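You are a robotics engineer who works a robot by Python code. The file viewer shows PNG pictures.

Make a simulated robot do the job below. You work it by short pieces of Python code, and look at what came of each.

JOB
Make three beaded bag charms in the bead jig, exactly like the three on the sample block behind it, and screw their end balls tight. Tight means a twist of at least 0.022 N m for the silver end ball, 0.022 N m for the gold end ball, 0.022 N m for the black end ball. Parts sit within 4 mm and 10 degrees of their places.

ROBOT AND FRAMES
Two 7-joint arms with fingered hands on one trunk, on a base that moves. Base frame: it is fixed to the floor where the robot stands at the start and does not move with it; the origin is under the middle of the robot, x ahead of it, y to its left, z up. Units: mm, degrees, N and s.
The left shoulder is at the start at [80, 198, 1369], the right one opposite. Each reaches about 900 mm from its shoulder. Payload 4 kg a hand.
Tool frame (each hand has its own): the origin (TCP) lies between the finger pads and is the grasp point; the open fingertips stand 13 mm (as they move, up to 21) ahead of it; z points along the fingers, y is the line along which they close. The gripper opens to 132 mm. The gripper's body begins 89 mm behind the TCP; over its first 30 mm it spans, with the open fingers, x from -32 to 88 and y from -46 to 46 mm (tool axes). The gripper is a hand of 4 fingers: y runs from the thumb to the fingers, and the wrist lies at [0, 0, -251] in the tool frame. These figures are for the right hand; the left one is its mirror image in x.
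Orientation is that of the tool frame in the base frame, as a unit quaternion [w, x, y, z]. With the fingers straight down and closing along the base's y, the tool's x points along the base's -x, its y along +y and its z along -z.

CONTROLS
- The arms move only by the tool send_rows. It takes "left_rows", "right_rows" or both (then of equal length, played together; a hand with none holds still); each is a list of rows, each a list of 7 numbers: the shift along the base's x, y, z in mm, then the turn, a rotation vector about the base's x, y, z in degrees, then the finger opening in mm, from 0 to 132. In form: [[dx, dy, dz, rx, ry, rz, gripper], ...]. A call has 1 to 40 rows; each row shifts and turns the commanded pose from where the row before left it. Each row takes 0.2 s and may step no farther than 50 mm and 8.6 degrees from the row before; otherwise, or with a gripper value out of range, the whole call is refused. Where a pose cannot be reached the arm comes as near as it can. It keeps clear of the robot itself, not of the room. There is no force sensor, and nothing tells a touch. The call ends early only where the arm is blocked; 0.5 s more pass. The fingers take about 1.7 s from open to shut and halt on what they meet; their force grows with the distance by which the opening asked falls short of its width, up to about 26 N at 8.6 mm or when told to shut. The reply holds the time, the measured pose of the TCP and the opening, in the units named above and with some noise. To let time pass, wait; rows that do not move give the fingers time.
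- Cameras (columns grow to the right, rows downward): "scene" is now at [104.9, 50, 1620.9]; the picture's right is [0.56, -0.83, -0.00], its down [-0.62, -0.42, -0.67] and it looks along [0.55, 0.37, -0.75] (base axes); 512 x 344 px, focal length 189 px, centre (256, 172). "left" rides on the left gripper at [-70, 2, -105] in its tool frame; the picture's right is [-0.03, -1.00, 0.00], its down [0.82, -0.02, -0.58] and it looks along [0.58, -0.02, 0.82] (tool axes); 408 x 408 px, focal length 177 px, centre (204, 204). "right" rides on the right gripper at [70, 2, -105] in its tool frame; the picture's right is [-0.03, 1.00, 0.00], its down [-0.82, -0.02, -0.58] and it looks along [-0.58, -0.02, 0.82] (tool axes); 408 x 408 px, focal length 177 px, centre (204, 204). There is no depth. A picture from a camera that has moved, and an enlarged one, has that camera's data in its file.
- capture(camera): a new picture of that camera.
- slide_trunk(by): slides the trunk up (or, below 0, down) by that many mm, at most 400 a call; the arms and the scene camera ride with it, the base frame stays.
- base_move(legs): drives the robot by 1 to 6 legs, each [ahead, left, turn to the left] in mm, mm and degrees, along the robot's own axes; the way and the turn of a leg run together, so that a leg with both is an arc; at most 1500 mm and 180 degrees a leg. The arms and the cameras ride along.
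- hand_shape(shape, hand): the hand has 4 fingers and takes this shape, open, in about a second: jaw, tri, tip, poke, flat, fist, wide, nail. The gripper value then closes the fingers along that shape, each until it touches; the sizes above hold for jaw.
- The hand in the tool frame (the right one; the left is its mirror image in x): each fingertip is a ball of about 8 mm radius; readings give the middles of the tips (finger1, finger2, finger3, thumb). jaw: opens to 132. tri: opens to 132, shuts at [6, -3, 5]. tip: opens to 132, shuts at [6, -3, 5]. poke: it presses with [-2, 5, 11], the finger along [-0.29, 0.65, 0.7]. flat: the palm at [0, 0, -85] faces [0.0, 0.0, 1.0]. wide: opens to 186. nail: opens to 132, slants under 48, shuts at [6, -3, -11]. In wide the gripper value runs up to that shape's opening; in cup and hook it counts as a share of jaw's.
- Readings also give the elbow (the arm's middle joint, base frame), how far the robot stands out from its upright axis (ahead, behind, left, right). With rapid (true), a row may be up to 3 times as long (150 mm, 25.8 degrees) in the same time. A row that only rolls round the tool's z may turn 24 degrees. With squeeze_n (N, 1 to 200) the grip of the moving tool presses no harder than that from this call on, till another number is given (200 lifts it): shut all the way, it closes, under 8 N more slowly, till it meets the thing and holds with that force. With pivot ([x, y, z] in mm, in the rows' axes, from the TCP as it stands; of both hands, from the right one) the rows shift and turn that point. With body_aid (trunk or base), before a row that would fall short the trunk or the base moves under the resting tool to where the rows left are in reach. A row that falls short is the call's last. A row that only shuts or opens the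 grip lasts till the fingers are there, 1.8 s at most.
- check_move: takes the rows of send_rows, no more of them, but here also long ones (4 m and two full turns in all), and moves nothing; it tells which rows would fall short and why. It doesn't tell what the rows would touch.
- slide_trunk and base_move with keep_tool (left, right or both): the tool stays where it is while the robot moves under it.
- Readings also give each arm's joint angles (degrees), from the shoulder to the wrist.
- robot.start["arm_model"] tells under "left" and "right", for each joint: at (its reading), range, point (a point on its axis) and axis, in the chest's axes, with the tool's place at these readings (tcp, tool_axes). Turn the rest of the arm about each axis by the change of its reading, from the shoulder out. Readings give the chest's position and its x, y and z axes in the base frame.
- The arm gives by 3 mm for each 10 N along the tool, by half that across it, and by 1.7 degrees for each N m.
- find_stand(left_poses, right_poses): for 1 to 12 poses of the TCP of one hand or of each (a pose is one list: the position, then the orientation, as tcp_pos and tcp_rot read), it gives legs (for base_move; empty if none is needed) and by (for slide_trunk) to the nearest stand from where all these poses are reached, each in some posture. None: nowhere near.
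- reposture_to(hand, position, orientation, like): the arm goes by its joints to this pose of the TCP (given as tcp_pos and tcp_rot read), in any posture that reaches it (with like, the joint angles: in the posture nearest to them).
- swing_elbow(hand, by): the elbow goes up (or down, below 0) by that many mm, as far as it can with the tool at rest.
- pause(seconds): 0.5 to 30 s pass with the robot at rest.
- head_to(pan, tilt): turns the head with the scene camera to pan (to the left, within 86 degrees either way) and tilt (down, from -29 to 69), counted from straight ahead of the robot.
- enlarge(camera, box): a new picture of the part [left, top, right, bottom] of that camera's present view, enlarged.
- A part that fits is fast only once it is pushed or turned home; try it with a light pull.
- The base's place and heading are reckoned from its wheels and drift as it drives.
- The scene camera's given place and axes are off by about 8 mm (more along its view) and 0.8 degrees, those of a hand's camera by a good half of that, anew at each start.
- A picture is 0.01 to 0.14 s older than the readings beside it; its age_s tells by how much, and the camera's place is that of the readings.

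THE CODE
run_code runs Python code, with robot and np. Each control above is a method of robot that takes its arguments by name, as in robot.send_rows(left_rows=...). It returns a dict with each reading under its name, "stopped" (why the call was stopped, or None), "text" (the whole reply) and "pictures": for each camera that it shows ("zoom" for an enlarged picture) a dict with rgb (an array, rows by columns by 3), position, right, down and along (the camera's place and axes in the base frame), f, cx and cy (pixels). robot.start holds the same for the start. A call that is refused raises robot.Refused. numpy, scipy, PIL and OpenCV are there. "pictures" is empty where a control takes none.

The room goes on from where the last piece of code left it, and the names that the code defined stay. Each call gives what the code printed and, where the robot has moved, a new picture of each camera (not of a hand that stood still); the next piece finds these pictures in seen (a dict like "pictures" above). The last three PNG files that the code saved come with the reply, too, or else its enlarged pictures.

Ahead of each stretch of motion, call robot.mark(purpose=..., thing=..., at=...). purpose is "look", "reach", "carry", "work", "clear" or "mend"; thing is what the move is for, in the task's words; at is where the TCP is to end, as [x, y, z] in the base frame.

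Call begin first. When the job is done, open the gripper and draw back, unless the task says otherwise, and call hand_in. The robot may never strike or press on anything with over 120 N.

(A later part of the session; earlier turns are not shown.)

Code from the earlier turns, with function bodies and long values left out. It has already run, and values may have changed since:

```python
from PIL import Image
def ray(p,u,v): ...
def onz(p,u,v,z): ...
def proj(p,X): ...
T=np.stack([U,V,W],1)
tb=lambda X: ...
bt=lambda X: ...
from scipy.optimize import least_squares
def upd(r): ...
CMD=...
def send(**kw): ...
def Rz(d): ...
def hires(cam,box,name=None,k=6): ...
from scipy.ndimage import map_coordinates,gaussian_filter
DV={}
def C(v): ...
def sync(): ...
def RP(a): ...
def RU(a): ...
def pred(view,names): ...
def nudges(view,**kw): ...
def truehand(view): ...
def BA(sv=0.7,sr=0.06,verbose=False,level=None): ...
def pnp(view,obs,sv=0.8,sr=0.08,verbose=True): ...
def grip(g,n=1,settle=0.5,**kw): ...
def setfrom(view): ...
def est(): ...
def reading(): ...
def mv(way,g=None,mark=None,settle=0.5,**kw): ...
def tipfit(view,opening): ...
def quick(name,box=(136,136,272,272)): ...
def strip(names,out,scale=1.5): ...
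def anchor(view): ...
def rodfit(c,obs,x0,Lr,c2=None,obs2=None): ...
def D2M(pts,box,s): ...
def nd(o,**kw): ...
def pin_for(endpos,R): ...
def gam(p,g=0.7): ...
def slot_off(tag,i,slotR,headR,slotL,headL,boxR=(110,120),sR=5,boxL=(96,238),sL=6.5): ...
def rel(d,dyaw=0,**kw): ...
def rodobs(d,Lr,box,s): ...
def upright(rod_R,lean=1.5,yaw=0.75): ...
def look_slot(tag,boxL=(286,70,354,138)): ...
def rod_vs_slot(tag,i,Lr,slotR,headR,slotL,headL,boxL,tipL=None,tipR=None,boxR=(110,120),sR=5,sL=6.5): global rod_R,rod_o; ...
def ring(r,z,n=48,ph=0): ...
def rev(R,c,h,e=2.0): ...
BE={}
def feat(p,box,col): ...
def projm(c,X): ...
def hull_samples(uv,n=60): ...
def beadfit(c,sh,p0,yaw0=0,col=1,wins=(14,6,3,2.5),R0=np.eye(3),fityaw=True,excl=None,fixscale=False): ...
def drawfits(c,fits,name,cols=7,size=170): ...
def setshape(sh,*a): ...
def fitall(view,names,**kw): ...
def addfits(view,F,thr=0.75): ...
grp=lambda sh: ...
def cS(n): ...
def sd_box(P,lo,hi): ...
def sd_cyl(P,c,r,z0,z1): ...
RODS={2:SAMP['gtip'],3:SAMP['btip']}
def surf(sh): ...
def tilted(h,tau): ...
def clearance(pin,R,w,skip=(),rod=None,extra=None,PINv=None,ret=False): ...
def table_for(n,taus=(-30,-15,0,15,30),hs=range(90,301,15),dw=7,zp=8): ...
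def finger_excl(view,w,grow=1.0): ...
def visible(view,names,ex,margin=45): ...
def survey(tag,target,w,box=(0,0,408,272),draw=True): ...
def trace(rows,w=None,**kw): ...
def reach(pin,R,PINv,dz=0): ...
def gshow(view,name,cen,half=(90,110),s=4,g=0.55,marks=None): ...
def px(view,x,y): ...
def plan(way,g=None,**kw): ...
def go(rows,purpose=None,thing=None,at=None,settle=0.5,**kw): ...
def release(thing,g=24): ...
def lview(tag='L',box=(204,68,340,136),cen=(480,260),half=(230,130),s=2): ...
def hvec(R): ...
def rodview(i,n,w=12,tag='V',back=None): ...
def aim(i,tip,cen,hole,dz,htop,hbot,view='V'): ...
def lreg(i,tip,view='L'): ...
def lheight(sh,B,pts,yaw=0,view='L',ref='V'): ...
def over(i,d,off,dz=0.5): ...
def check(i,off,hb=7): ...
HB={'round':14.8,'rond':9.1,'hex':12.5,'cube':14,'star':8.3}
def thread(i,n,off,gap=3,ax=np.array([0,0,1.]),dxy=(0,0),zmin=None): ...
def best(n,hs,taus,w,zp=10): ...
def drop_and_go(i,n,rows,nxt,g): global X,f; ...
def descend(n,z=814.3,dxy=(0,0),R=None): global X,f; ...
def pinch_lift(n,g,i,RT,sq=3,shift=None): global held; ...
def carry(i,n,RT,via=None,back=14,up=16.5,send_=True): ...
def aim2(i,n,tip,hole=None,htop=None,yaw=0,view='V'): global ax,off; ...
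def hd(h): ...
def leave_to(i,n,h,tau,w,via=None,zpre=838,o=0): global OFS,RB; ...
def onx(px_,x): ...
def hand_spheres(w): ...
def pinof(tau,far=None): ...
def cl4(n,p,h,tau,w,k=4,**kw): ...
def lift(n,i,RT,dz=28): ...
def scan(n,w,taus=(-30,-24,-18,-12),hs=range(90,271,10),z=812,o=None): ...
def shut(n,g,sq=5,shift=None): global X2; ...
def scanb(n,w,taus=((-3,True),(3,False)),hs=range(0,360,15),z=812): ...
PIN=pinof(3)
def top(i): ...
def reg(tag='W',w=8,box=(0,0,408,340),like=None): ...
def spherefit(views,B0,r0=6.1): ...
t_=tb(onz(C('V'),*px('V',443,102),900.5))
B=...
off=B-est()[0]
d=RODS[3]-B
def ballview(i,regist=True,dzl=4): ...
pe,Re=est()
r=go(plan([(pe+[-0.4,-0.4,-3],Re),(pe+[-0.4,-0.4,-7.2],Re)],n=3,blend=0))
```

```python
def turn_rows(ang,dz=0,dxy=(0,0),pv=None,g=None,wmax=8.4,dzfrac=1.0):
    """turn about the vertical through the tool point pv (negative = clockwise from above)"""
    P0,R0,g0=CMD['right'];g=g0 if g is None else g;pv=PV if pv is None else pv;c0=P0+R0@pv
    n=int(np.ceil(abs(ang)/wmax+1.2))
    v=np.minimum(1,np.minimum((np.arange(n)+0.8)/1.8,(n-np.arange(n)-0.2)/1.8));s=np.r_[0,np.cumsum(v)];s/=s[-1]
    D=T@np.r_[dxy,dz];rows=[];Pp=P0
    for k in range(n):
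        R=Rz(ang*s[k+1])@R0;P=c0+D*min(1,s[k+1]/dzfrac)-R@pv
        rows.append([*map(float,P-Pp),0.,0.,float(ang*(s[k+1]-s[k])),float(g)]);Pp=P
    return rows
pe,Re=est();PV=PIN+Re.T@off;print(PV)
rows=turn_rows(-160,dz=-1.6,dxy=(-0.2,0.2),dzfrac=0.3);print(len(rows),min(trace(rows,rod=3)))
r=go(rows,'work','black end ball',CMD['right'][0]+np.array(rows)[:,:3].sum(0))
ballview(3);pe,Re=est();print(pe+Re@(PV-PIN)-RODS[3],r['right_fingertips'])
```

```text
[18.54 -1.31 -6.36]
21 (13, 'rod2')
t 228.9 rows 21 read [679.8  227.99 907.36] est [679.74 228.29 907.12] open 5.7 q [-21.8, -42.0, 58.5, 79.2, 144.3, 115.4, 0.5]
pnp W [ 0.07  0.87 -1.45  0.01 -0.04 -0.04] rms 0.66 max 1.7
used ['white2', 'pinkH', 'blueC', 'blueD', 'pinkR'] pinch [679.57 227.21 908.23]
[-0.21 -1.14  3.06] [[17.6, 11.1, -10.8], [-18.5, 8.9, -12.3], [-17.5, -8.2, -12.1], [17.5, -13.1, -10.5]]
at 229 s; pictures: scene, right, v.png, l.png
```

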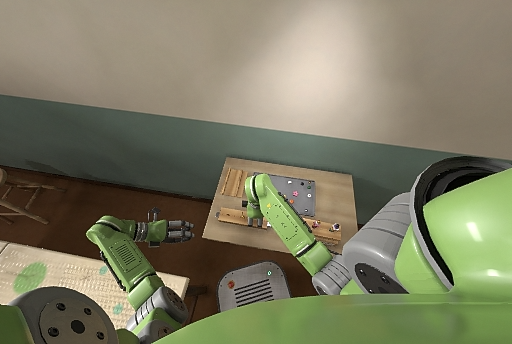

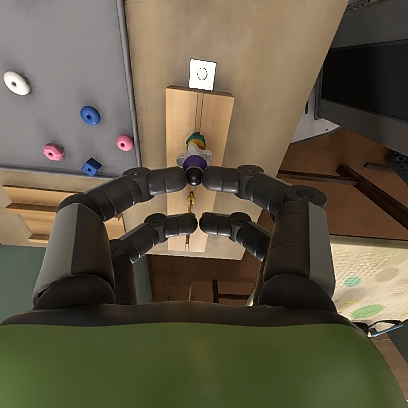

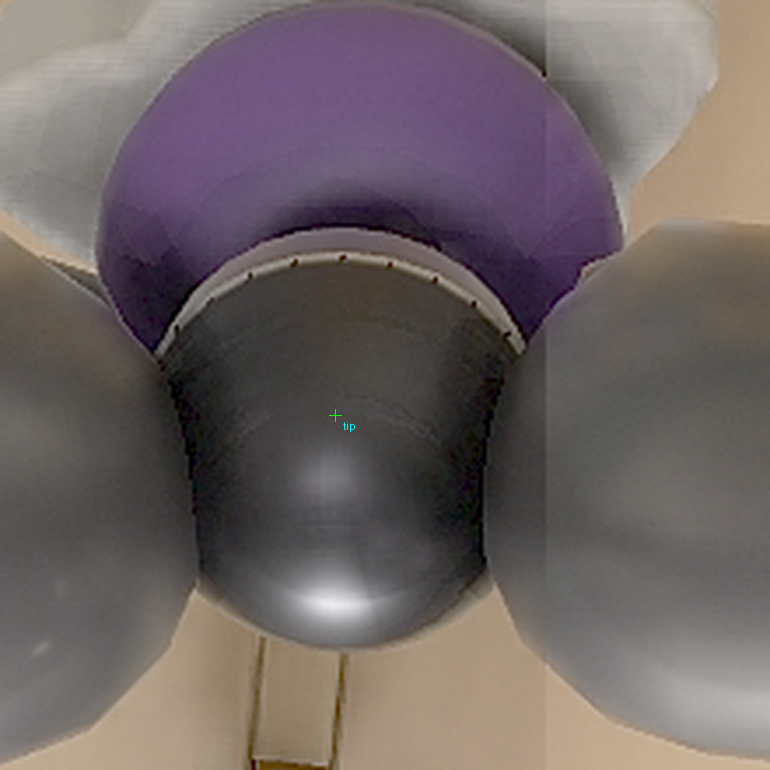

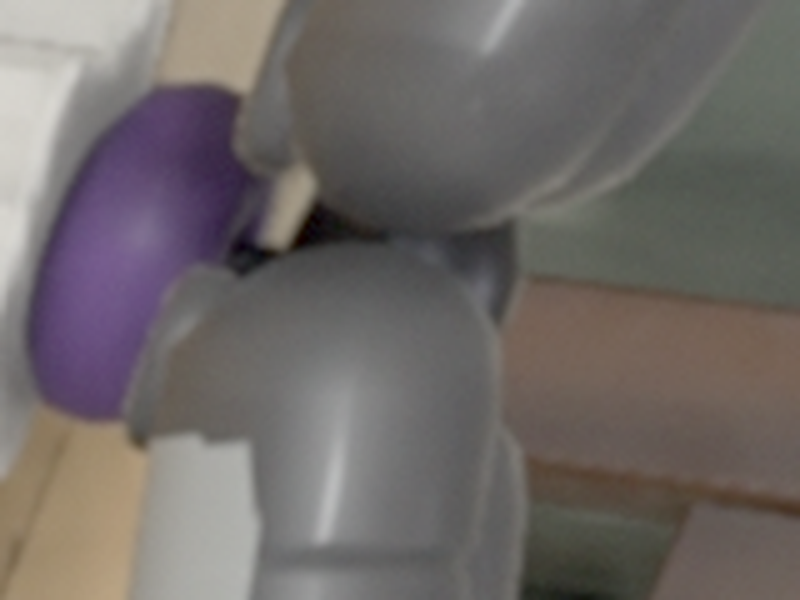

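```python
rows=turn_rows(-158,dz=-0.4,dxy=(0.1,0.6));print(len(rows),min(trace(rows,rod=3)))
r=go(rows)
ballview(3);pe,Re=est();print(pe+Re@(PV-PIN)-RODS[3],r['right_fingertips'])
```

```text
21 (13, 'rod2')
t 234.1 rows 21 read [681.97 228.44 907.66] est [682.23 228.09 907.83] open 5.1 q [-19.9, -32.7, 40.6, 92.5, 132.2, 126.4, 149.7]
pnp W [ 0.   -1.28 -0.09  0.05  0.01 -0.03] rms 0.83 max 1.6
used ['orange', 'silver', 'white1', 'green', 'gold', 'blackR', 'pinkH', 'blueC', 'pinkR'] pinch [682.92 229.35 908.62]
[0.55 0.69 3.46] [[17.6, 11.1, -10.8], [-17.5, 7.2, -12.6], [-17.8, -8.1, -11.6], [18.1, -13.1, -9.9]]
at 234 s; pictures: scene, right, v.png, l.png
```

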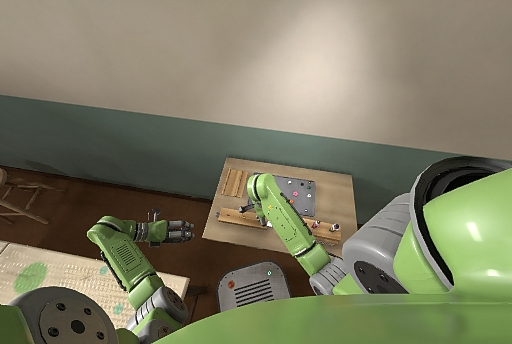

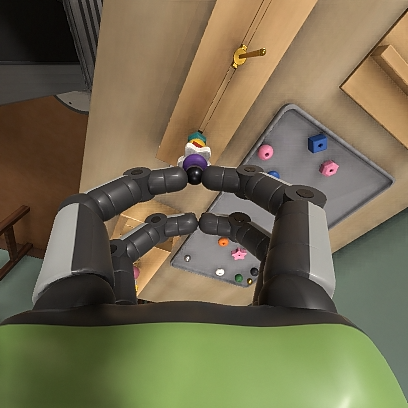

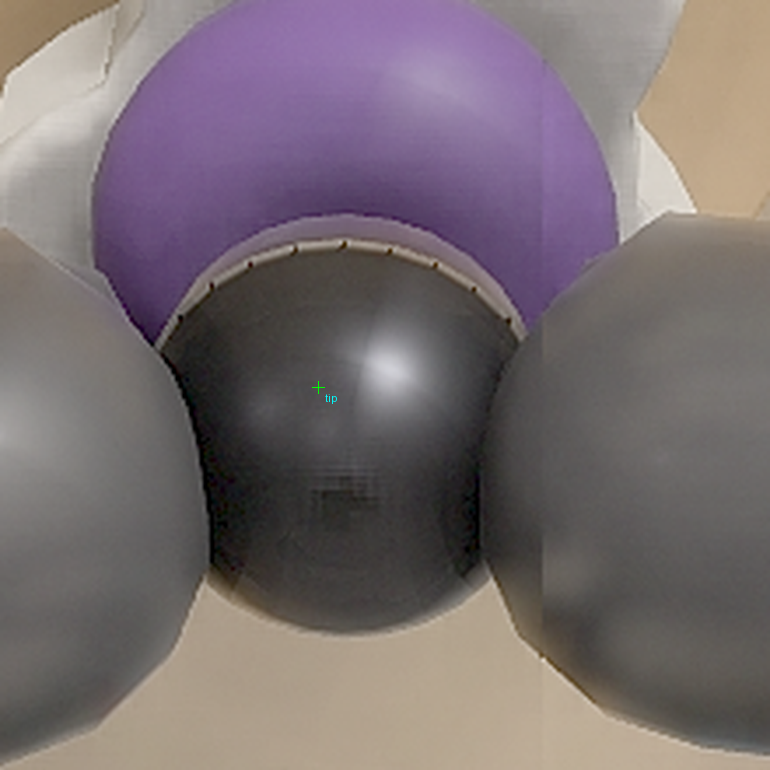

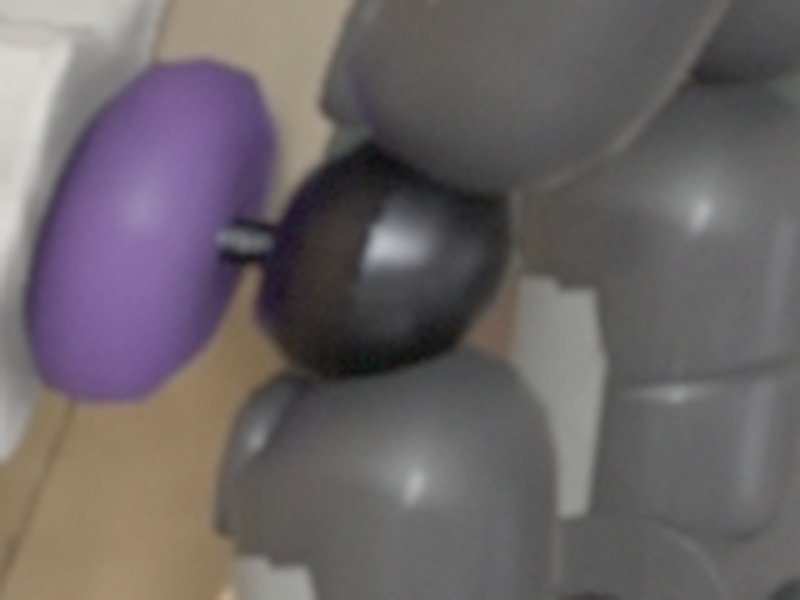

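```python
def hdeg(): x=est()[1][:,0];return np.degrees(np.arctan2(x[1],x[0]))%360
print(hdeg())
r=send(right_rows=[[0,0,0,0,0,0,22]]);print(r['right_opening'])
PV=np.array([18.3,-0.3,-7.2])
pe,Re=est();cen=pe+Re@(PV-PIN);tgt=np.r_[RODS[3][:2],903.5];print(cen,tgt)
rows=turn_rows(444-hdeg(),dz=(tgt-cen)[2]+0.3,dxy=(tgt-cen)[:2],wmax=20,dzfrac=0.3);print(len(rows),min(trace(rows,rod=3)))
r=go(rows,rapid=True)
ballview(3);pe,Re=est();print(pe+Re@(PV-PIN)-RODS[3],r['right_fingertips'])
```

```text
120.09962880111362
19.9
[682.61 229.28 904.81] [681.09 228.25 903.5 ]
18 (9, 'rod2')
t 239.9 rows 18 read [680.31 227.47 906.  ] est [681.38 228.12 907.61] open 20.2 q [-20.5, -53.5, 77.5, 63.9, 142.1, 110.3, -164.0]
pnp W [ 0.67 -0.5  -0.94  0.19 -0.06  0.06] rms 0.85 max 2.0
used ['gold', 'blackR', 'whiteR', 'white2', 'pinkH', 'blueC', 'blueD', 'pinkR'] pinch [680.65 227.33 905.85]
[-0.73 -0.81  1.54] [[18.1, 19.5, -11.0], [-18.8, 19.0, -10.9], [-18.1, -19.5, -11.5], [17.8, -19.3, -10.5]]
at 240 s; pictures: scene, right, v.png, l.png
```

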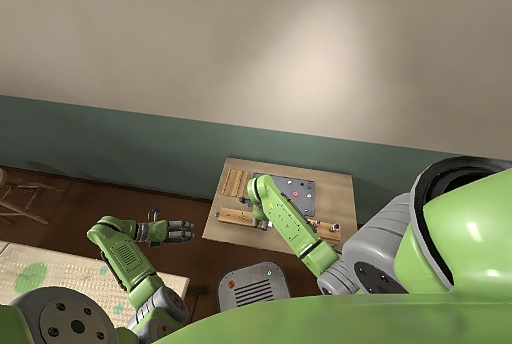

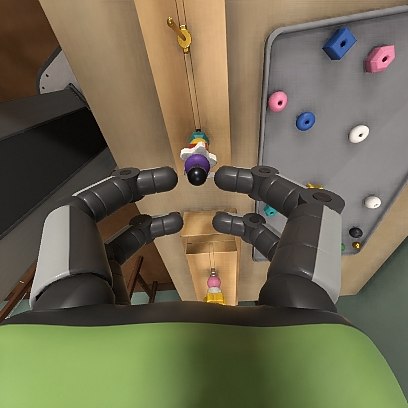

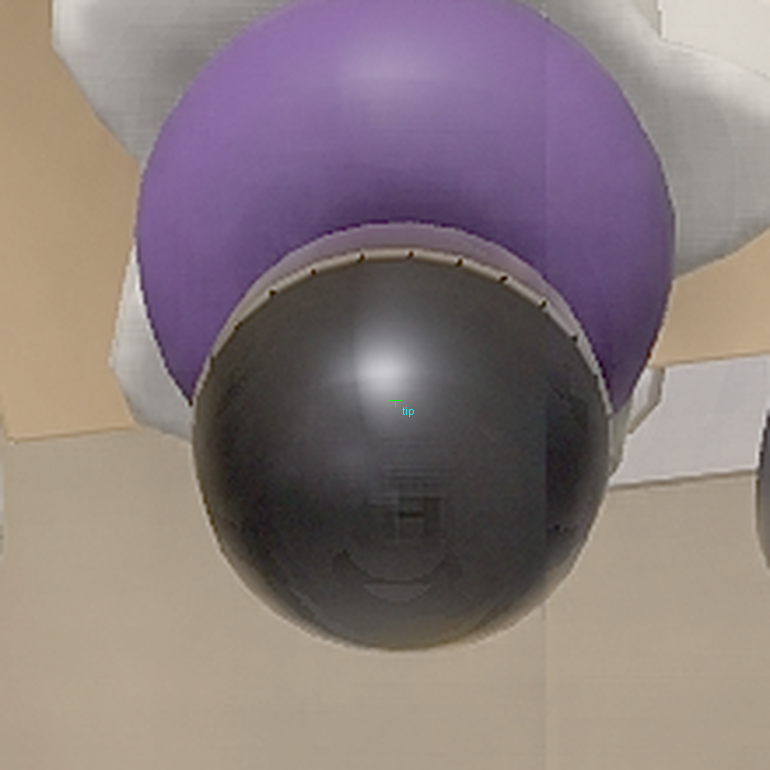

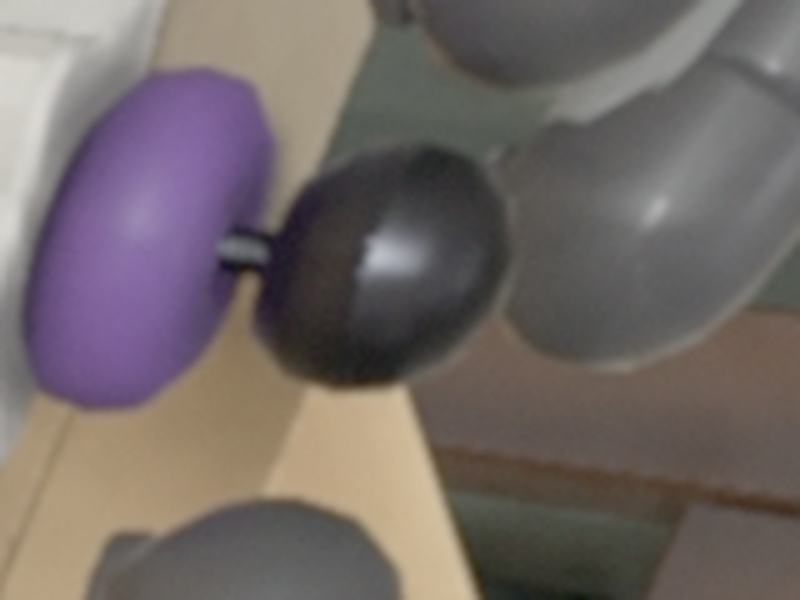

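```python
PV=np.array([18.3,-0.3,-8.0])
def stroke(i,zc,ang=None,sq=4,g=5,dz=-0.45,wmax=12,corr=True):
    pe,Re=est();cen=pe+Re@(PV-PIN);d=np.r_[RODS[i][:2],zc]-cen;print('corr',d)
    w=CMD['right'][2];rows=[[0,0,0,0,0,0,g]]
    if corr and np.linalg.norm(d)>0.9: rows=[[*map(float,T@d),0,0,0,w]]+rows
    r=send(right_rows=rows,squeeze_n=sq);print('grip',r['clock'],r['right_opening'],r['right_fingertips'])
    if ang is None: ang=-(hdeg()+(360 if hdeg()<109 else 0)-110)
    rows=turn_rows(ang,dz=dz,wmax=wmax);return go(rows,rapid=True)
def rewind(i,zc,g=22,to=444,wmax=20):
    r=send(right_rows=[[0,0,0,0,0,0,g]])
    pe,Re=est();cen=pe+Re@(PV-PIN);d=np.r_[RODS[i][:2],zc]-cen
    rows=turn_rows(to-hdeg(),dz=d[2],dxy=d[:2],wmax=wmax,dzfrac=0.3);return go(rows,rapid=True)
r=stroke(3,903.5)
ballview(3);pe,Re=est();print(pe+Re@(PV-PIN)-RODS[3],r['right_fingertips'])
```

```text
corr [0.73 0.76 0.67]
grip 241.1 9.2 [[18.2, 12.5, -11.4], [-17.8, 9.2, -13.9], [-18.1, -8.9, -13.1], [17.8, -12.9, -10.8]]
t 248.0 rows 30 read [681.46 228.81 907.4 ] est [681.41 228.23 906.06] open 6.3 q [-20.2, -32.0, 38.9, 93.7, 131.3, 127.7, 158.9]
pnp W [ 0.41  0.14 -1.42 -0.01  0.05 -0.  ] rms 0.63 max 1.3
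used ['white1', 'pinkH', 'blueC', 'blueD', 'pinkR'] pinch [681.92 228.88 907.31]
[0.51 0.63 3.79] [[18.2, 12.5, -11.4], [-18.0, 8.7, -12.7], [-18.4, -7.0, -13.1], [17.6, -11.7, -10.2]]
at 248 s; pictures: scene, right, v.png, l.png
```

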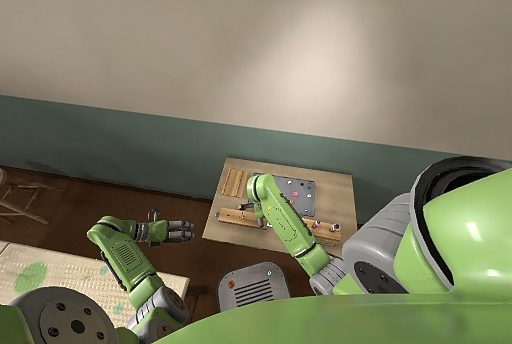

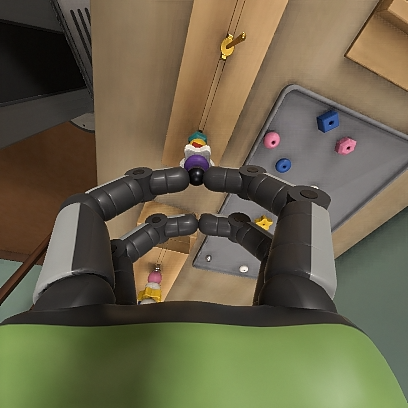

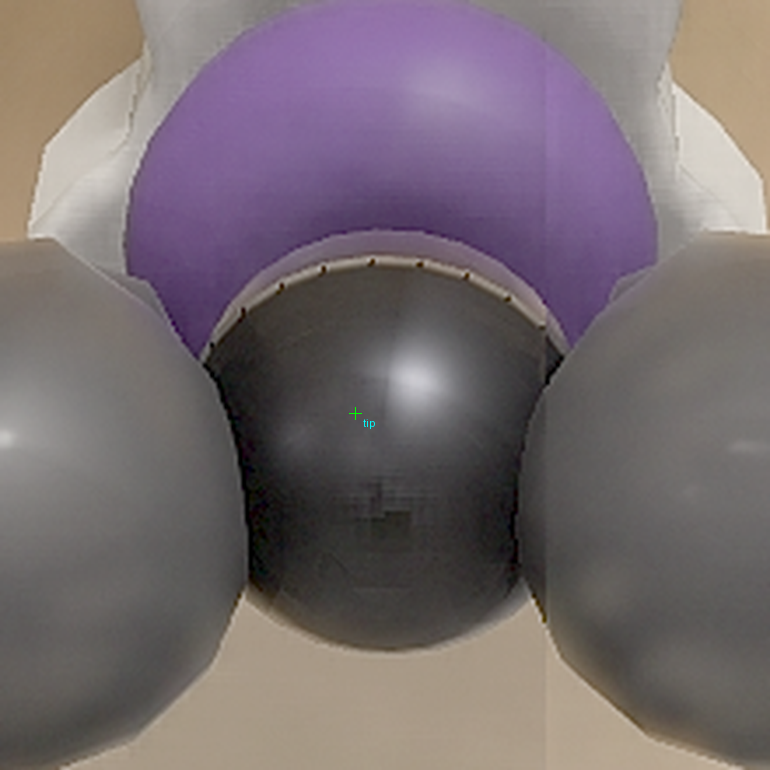

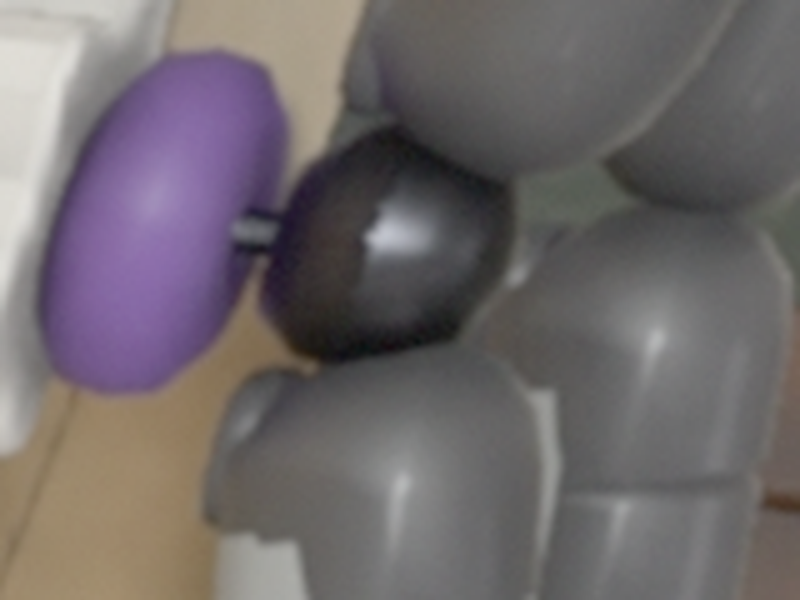

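```python
def gapfit(i,n,zc,view='L'):
    """height of the ball's centre over the top bead's centre, from the left picture"""
    cl=C(view);b=BE[n];zb=top(i)-HB[b['sh']]/2;p0=np.r_[RODS[i][:2],zb]
    f1=beadfit(cl,b['sh'],p0,b['yaw'],1,wins=(9,5,3,2));sh_=f1['p']-p0
    f2=beadfit(cl,'ball',np.r_[RODS[i][:2],zc]+sh_,0,1,wins=(5,3,2))
    o=tb(cl['position']);onv=lambda p:o+(p-o)*(RODS[i][1]-o[1])/(p[1]-o[1])
    return (onv(f2['p'])-onv(f1['p']))[2]+zb,f1,f2
HIST=[]
def cycle(i,n,zc,sq=4,g=5,dz=-0.47):
    rewind(i,zc);ballview(i);z,f1,f2=gapfit(i,n,zc);print('>>> before: ball z %.2f inl %.2f %.2f'%(z,f1['inl'],f2['inl']));a=Image.open('l.png').copy();a2=Image.open('v.png').copy()
    stroke(i,zc,sq=sq,g=g,dz=dz);ballview(i);z2,f1,f2=gapfit(i,n,zc+dz);print('>>> after: ball z %.2f inl %.2f %.2f'%(z2,f1['inl'],f2['inl']))
    HIST.append((a,Image.open('l.png').copy(),a2,Image.open('v.png').copy()));return z,z2
def hist(k):
    M=Image.new('RGB',(4*403,303*k))
    for j,h_ in enumerate(HIST[-k:]):
        for m,im in enumerate(h_): M.paste(im.resize((400,300),Image.LANCZOS) if m<2 else im.crop((0,100,770,678)).resize((400,300),Image.LANCZOS),(403*m,303*j))
    M.save('h.png')
print(gapfit(3,'purple',903)[0])
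cycle(3,'purple',903.0);cycle(3,'purple',902.5);hist(2)
```

```text
901.760534153683
t 253.9 rows 18 read [682.6  228.81 905.98] est [681.37 228.1  906.01] open 21.3 q [-20.2, -53.7, 78.4, 62.8, 142.7, 109.7, -163.6]
pnp W [-0.29 -0.84 -0.15  0.12 -0.06  0.01] rms 0.82 max 1.9
used ['gold', 'blackR', 'whiteR', 'white2', 'pinkH', 'blueC', 'blueD', 'pinkR'] pinch [682.21 228.09 906.08]
>>> before: ball z 902.13 inl 0.95 0.80
corr [-0.83 -0.01 -0.07]
grip 255.2 7.9 [[17.7, 11.3, -10.9], [-17.9, 7.9, -13.3], [-18.6, -7.9, -12.8], [17.7, -12.6, -9.8]]
t 262.0 rows 29 read [681.3  226.69 905.52] est [682.25 228.24 905.61] open 6.8 q [-19.9, -33.4, 40.5, 92.6, 132.7, 125.9, 159.9]
pnp W [ 0.68 -1.04 -0.57  0.01  0.04 -0.  ] rms 0.64 max 1.6
used ['white1', 'pinkH', 'blueC', 'blueD', 'pinkR'] pinch [680.84 227.99 905.93]
>>> after: ball z 901.72 inl 0.93 0.53
t 267.9 rows 18 read [681.79 227.96 904.9 ] est [681.37 228.08 905.51] open 21.0 q [-20.5, -53.1, 77.1, 63.9, 142.3, 110.1, -163.7]
pnp W [ 1.44 -1.6  -0.23  0.15 -0.02  0.  ] rms 0.83 max 2.0
used ['gold', 'blackR', 'whiteR', 'white2', 'pinkH', 'blueC', 'blueD', 'pinkR'] pinch [681.47 227.99 905.17]
>>> before: ball z 901.92 inl 0.92 0.73
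corr [-0.1   0.09  0.34]
grip 269.2 8.2 [[17.7, 10.4, -10.9], [-17.9, 7.8, -12.6], [-17.2, -8.1, -12.2], [17.8, -13.2, -11.1]]
t 276.1 rows 30 read [680.9  228.83 905.6 ] est [681.51 228.13 904.7 ] open 6.3 q [-20.1, -31.7, 38.0, 94.1, 131.9, 127.2, 159.4]
pnp W [ 0.09 -1.5  -1.4   0.05  0.02  0.03] rms 0.71 max 1.7
used ['white1', 'pinkH', 'blueC', 'blueD', 'pinkR'] pinch [681.57 229.16 905.91]
>>> after: ball z 901.36 inl 0.87 0.65
at 276 s; pictures: scene, v.png, l.png, h.png
```

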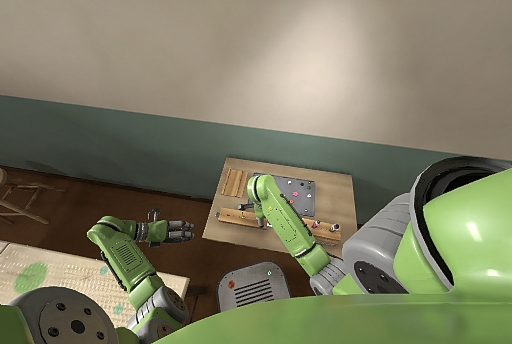

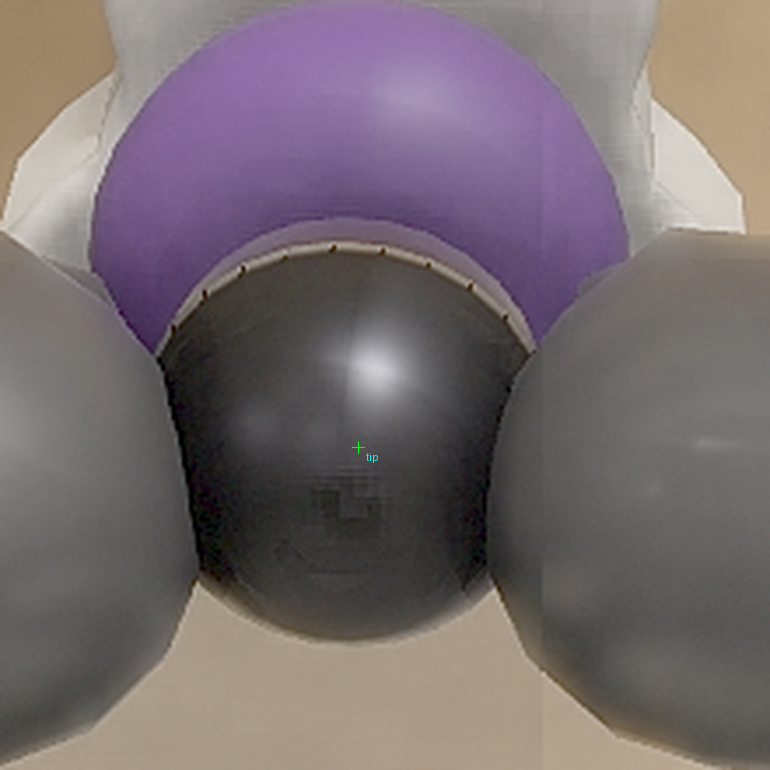

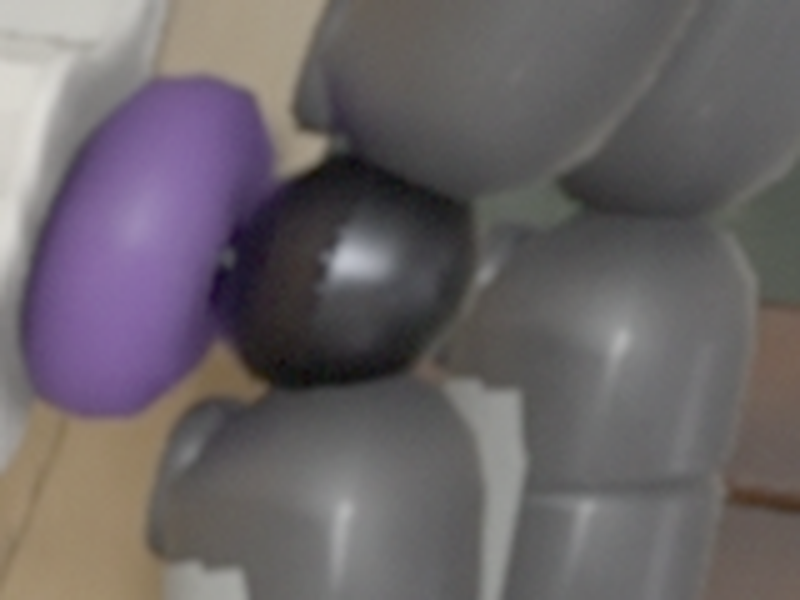

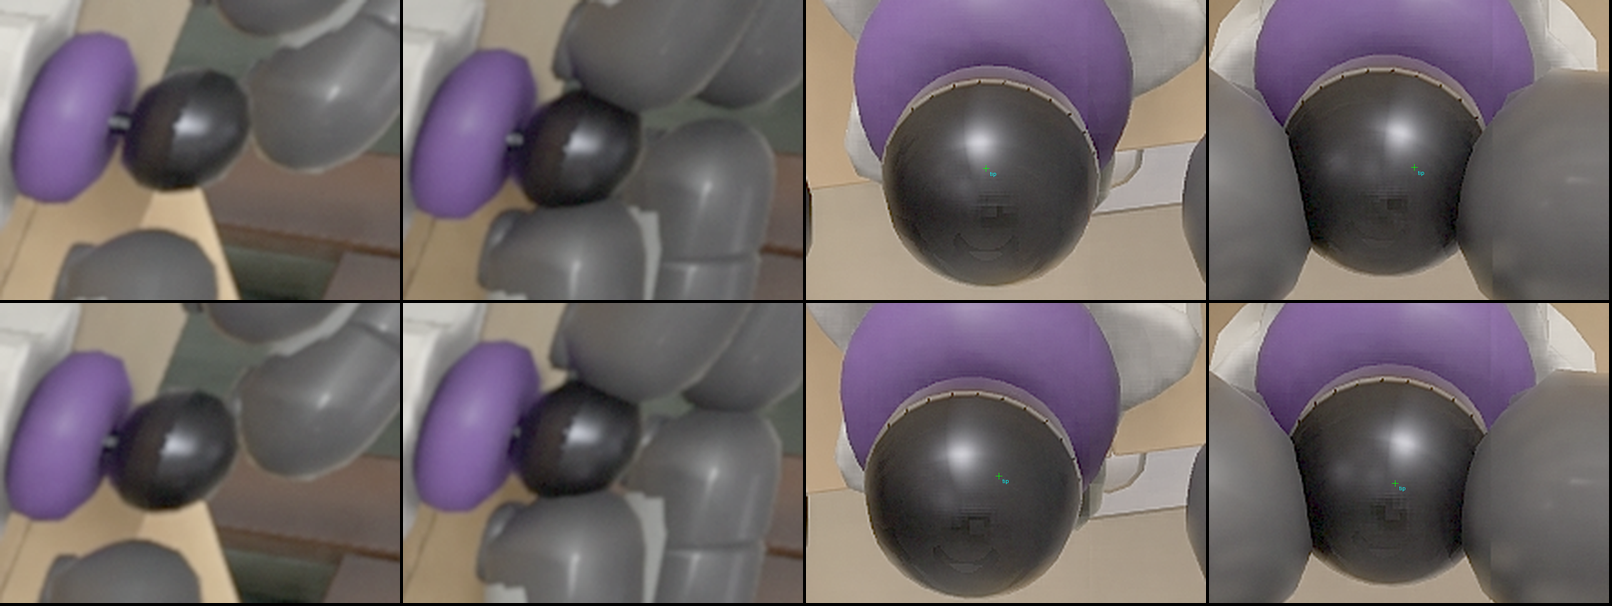

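```python
def ticks(view='V'):
    """unrolled strip of the ball's rim in the right picture"""
    c=C(view);pe,Re=est();p0=pe+Re@(PV-PIN)
    f=beadfit(c,'ball',p0,0,1,wins=(12,6,3,2),excl=finger_excl(view,9,1.02));uv=f['uv'];m=(uv.max(0)+uv.min(0))/2;r_=(uv.max(0)-uv.min(0))/2
    a=np.radians(np.linspace(-55,55,880));rr=np.linspace(1.08,0.7,90)
    xs=m[0]+r_[0]*rr[:,None]*np.sin(a);ys=m[1]-r_[1]*rr[:,None]*np.cos(a)
    im=np.stack([map_coordinates(c['rgb'][...,k].astype(float),[ys,xs],order=3) for k in range(3)],-1).clip(0,255)
    return Image.fromarray((255*(im/255)**0.5).astype(np.uint8))
TK=[]
def tk(label,k=8):
    from PIL import ImageDraw
    hires('right',[136,136,272,272],'V');anchor('V');im=ticks();ImageDraw.Draw(im).text((4,76),label,fill=(255,255,0));TK.append(im)
    L=TK[-k:];M=Image.new('RGB',(880,92*len(L)));[M.paste(a,(0,92*j)) for j,a in enumerate(L)];M.save('tk.png')
def lgap(i,n,zc):
    hires('left',[272,68,340,136] if i>1 else [272,0,340,136],'L');DV['L']=DV['LU'].copy();gshow('L','l',proj(C('L'),bt(RODS[i]+[0,0,2])),half=(80,60),s=5)
    z,f1,f2=gapfit(i,n,zc);print('ball z %.2f inl %.2f %.2f'%(z,f1['inl'],f2['inl']))
rewind(3,901.4);ballview(3);lgap(3,'purple',901.4)
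pe,Re=est();print(pe+Re@(PV-PIN)-RODS[3])
r=send(right_rows=[[0,0,0,0,0,0,4]],squeeze_n=9);r=upd(robot.pause(seconds=0.5));print(r['right_opening'],r['right_fingertips']);tk('grip %.0f'%hdeg())
r=go(turn_rows(-111,dz=-0.15,wmax=12),rapid=True);tk('%.0f'%hdeg());print(r['right_fingertips'])
```

```text
t 282.1 rows 18 read [680.52 226.15 902.25] est [681.37 228.08 904.41] open 21.3 q [-20.4, -53.1, 77.2, 63.4, 142.4, 109.8, -163.6]
pnp W [ 1.71  0.04 -0.38  0.13 -0.04  0.04] rms 0.87 max 2.1
used ['gold', 'blackR', 'whiteR', 'white2', 'pinkH', 'blueC', 'blueD', 'pinkR'] pinch [681.1  226.95 902.7 ]
ball z 900.88 inl 0.85 0.75
[-0.27 -1.15 -0.81]
6.3 [[17.9, 11.5, -11.2], [-18.7, 8.2, -12.6], [-18.2, -8.5, -12.9], [17.7, -12.8, -10.9]]
t 287.1 rows 11 read [680.77 227.96 902.75] est [680.57 226.88 902.55] open 4.9 q [-22.0, -45.6, 63.5, 74.7, 144.8, 114.8, -53.7]
[[17.9, 11.5, -11.2], [-18.0, 7.0, -12.8], [-17.8, -7.2, -12.5], [17.7, -12.8, -10.9]]
at 287 s; pictures: scene, right, v.png, l.png, tk.png
```

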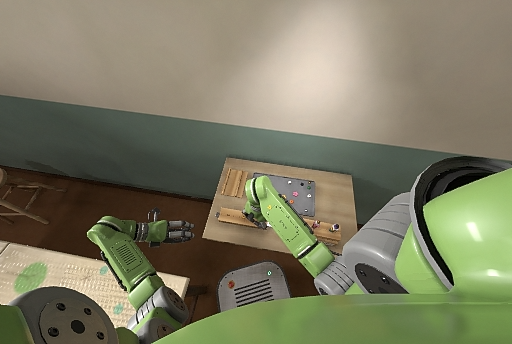

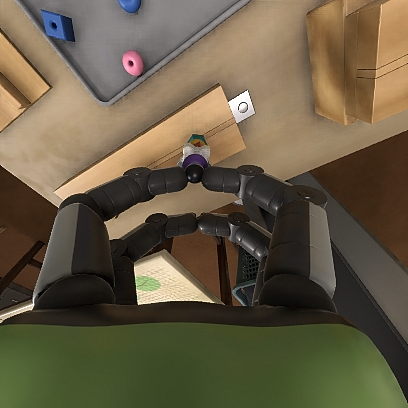

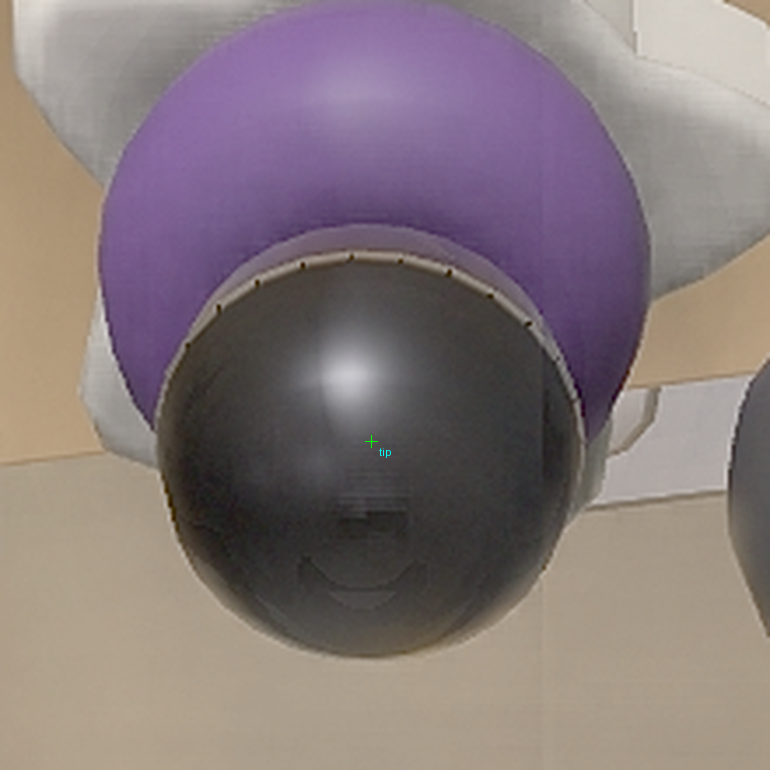

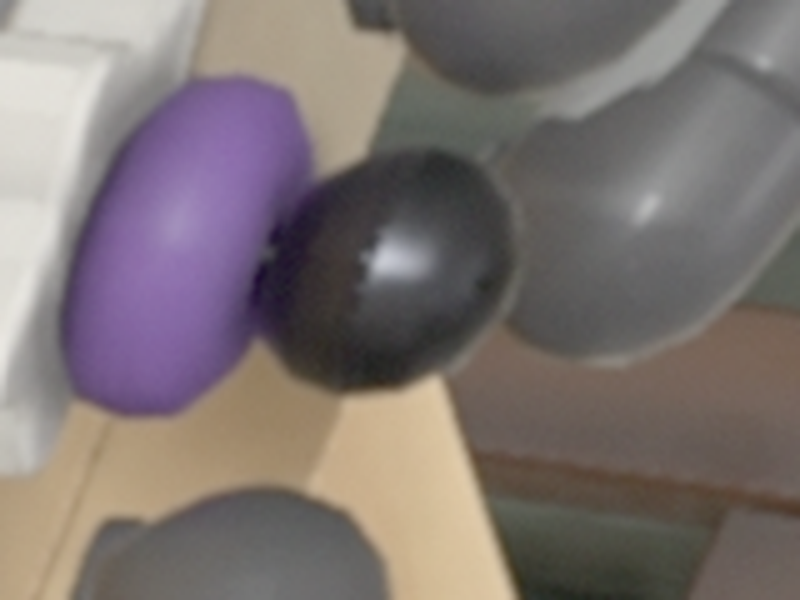

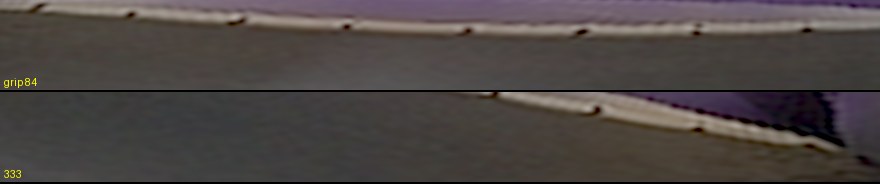

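```python
ballview(3);pe,Re=est();print(pe+Re@(PV-PIN)-RODS[3])
```

```text
pnp W [-0.56 -0.86  0.14  0.01  0.02 -0.04] rms 0.69 max 1.1
used ['blueC', 'pinkR'] pinch [681.41 226.84 904.43]
[ 0.58 -1.21  0.92]
at 287 s; pictures: v.png, l.png
```

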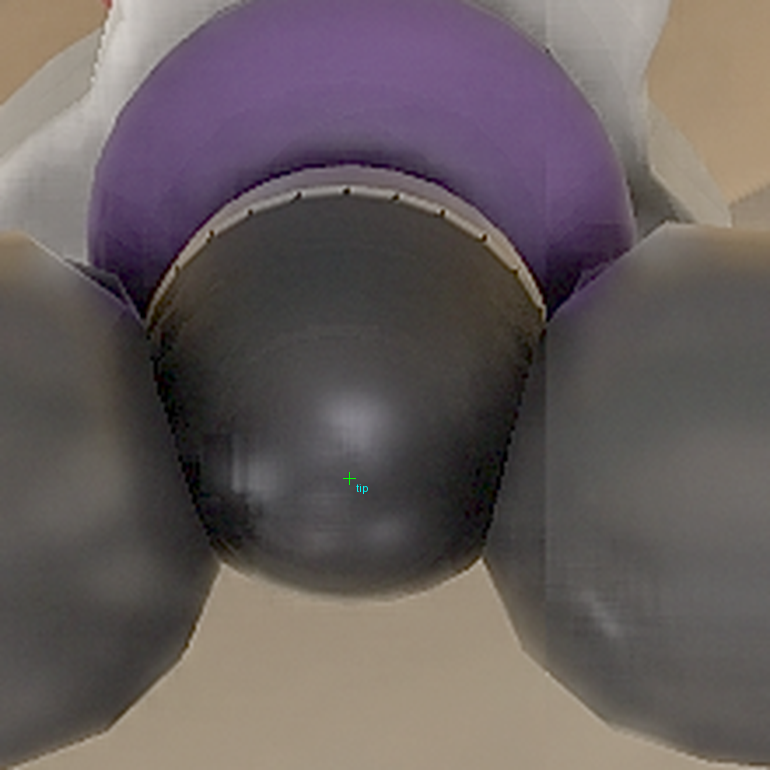

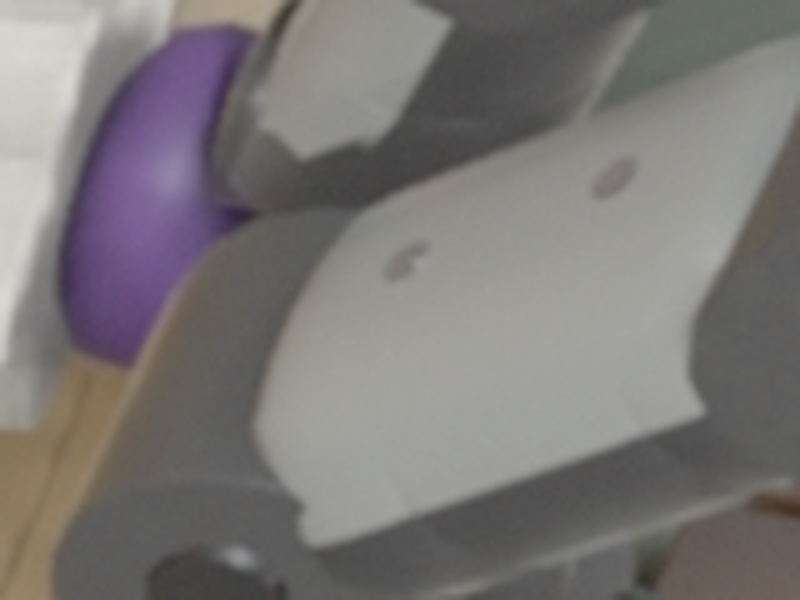

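```python
def ticks(view='V'):
    c=C(view);pe,Re=est();best=None
    for dx in(0,1.5,-1.5):
        f=beadfit(c,'ball',pe+Re@(PV-PIN+[dx,0,0]),0,1,wins=(9,5,3,2),excl=finger_excl(view,9,1.02))
        if f and (best is None or f['inl']>best['inl']): best=f
    f=best;uv=f['uv'];m=(uv.max(0)+uv.min(0))/2;r_=(uv.max(0)-uv.min(0))/2;print('ball in hand',Re.T@(f['p']-pe),'inl %.2f scale %.3f'%(f['inl'],f['scale']))
    a=np.radians(np.linspace(-55,55,880));rr=np.linspace(1.08,0.7,90)
    xs=m[0]+r_[0]*rr[:,None]*np.sin(a);ys=m[1]-r_[1]*rr[:,None]*np.cos(a)
    im=np.stack([map_coordinates(c['rgb'][...,k].astype(float),[ys,xs],order=3) for k in range(3)],-1).clip(0,255)
    return Image.fromarray((255*(im/255)**0.5).astype(np.uint8))
TK.pop();tk('%.0f'%hdeg())
PV=np.array([19.2,-0.6,-8.0]);pe,Re=est();d=np.r_[680.8,228.4,0]-(pe+Re@(PV-PIN));print(d)
r=go(turn_rows(-111,dz=-0.3,dxy=d[:2],wmax=12,dzfrac=0.4),rapid=True);tk('%.0f'%hdeg());print(r['right_fingertips'])
ballview(3);pe,Re=est();print(pe+Re@(PV-PIN)-RODS[3])
```

```text
ball in hand [ 2.79 -0.89  3.44] inl 0.57 scale 1.040
[  -1.81    1.51 -901.37]
t 290.3 rows 11 read [682.19 230.51 903.88] est [681.18 229.53 904.13] open 3.3 q [-21.1, -36.0, 48.4, 85.0, 141.4, 115.5, 55.7]
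ball in hand [ 2.25 -0.41  2.8 ] inl 0.40 scale 0.928
[[18.3, 8.4, -10.2], [-18.1, 8.3, -10.9], [-18.0, -8.4, -11.7], [18.4, -10.8, -11.8]]
pnp W [-0.15 -1.08 -0.19  0.09  0.07 -0.01] rms 1.13 max 2.1
used ['teal2', 'orange', 'ystar', 'whiteR'] pinch [681.47 230.27 902.93]
[ 0.02  0.9  -0.63]
at 290 s; pictures: scene, right, tk.png, v.png, l.png
```

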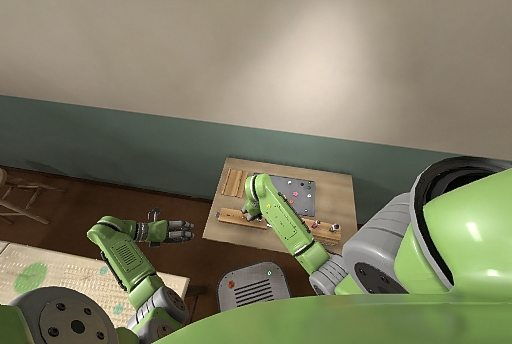

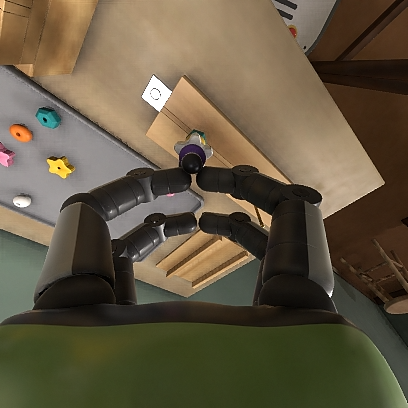

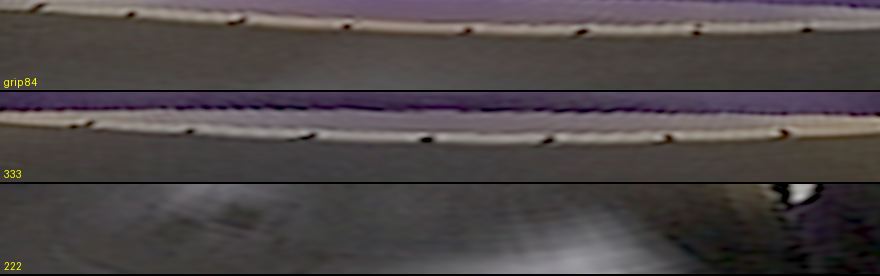

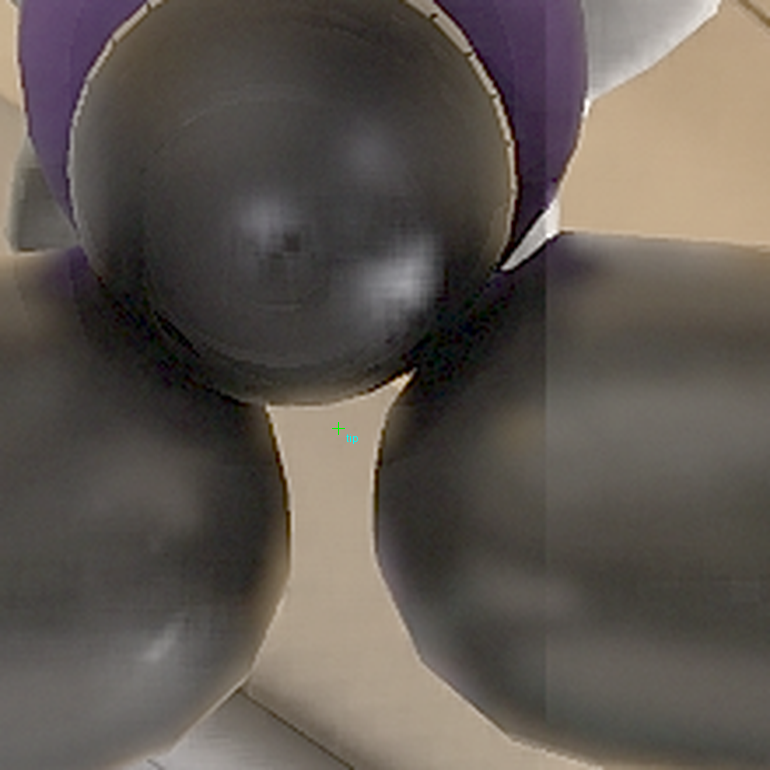

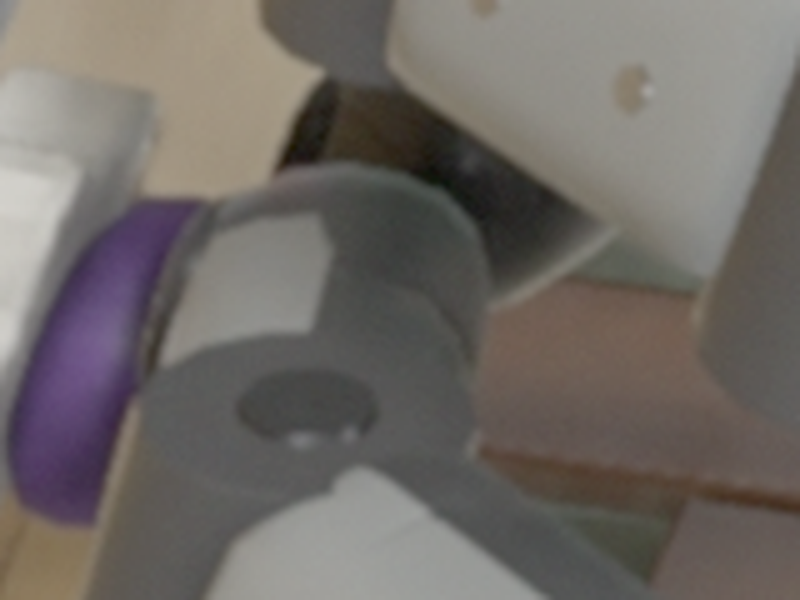

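```python
r=send(right_rows=[[0,0,0,0,0,0,24]]);r=upd(robot.pause(seconds=0.5));print(r['right_opening'])
ballview(3);pe,Re=est();print(pe+Re@(PV-PIN)-RODS[3]);lview('L2',half=(260,150))
```

```text
22.3
pnp W [-0.14 -1.11 -0.17  0.08  0.06 -0.01] rms 1.15 max 2.2
used ['teal2', 'orange', 'ystar', 'whiteR'] pinch [681.22 230.04 902.77]
[-0.23  0.67 -0.8 ]
at 292 s; pictures: scene, right, v.png, l.png, l2.png
```

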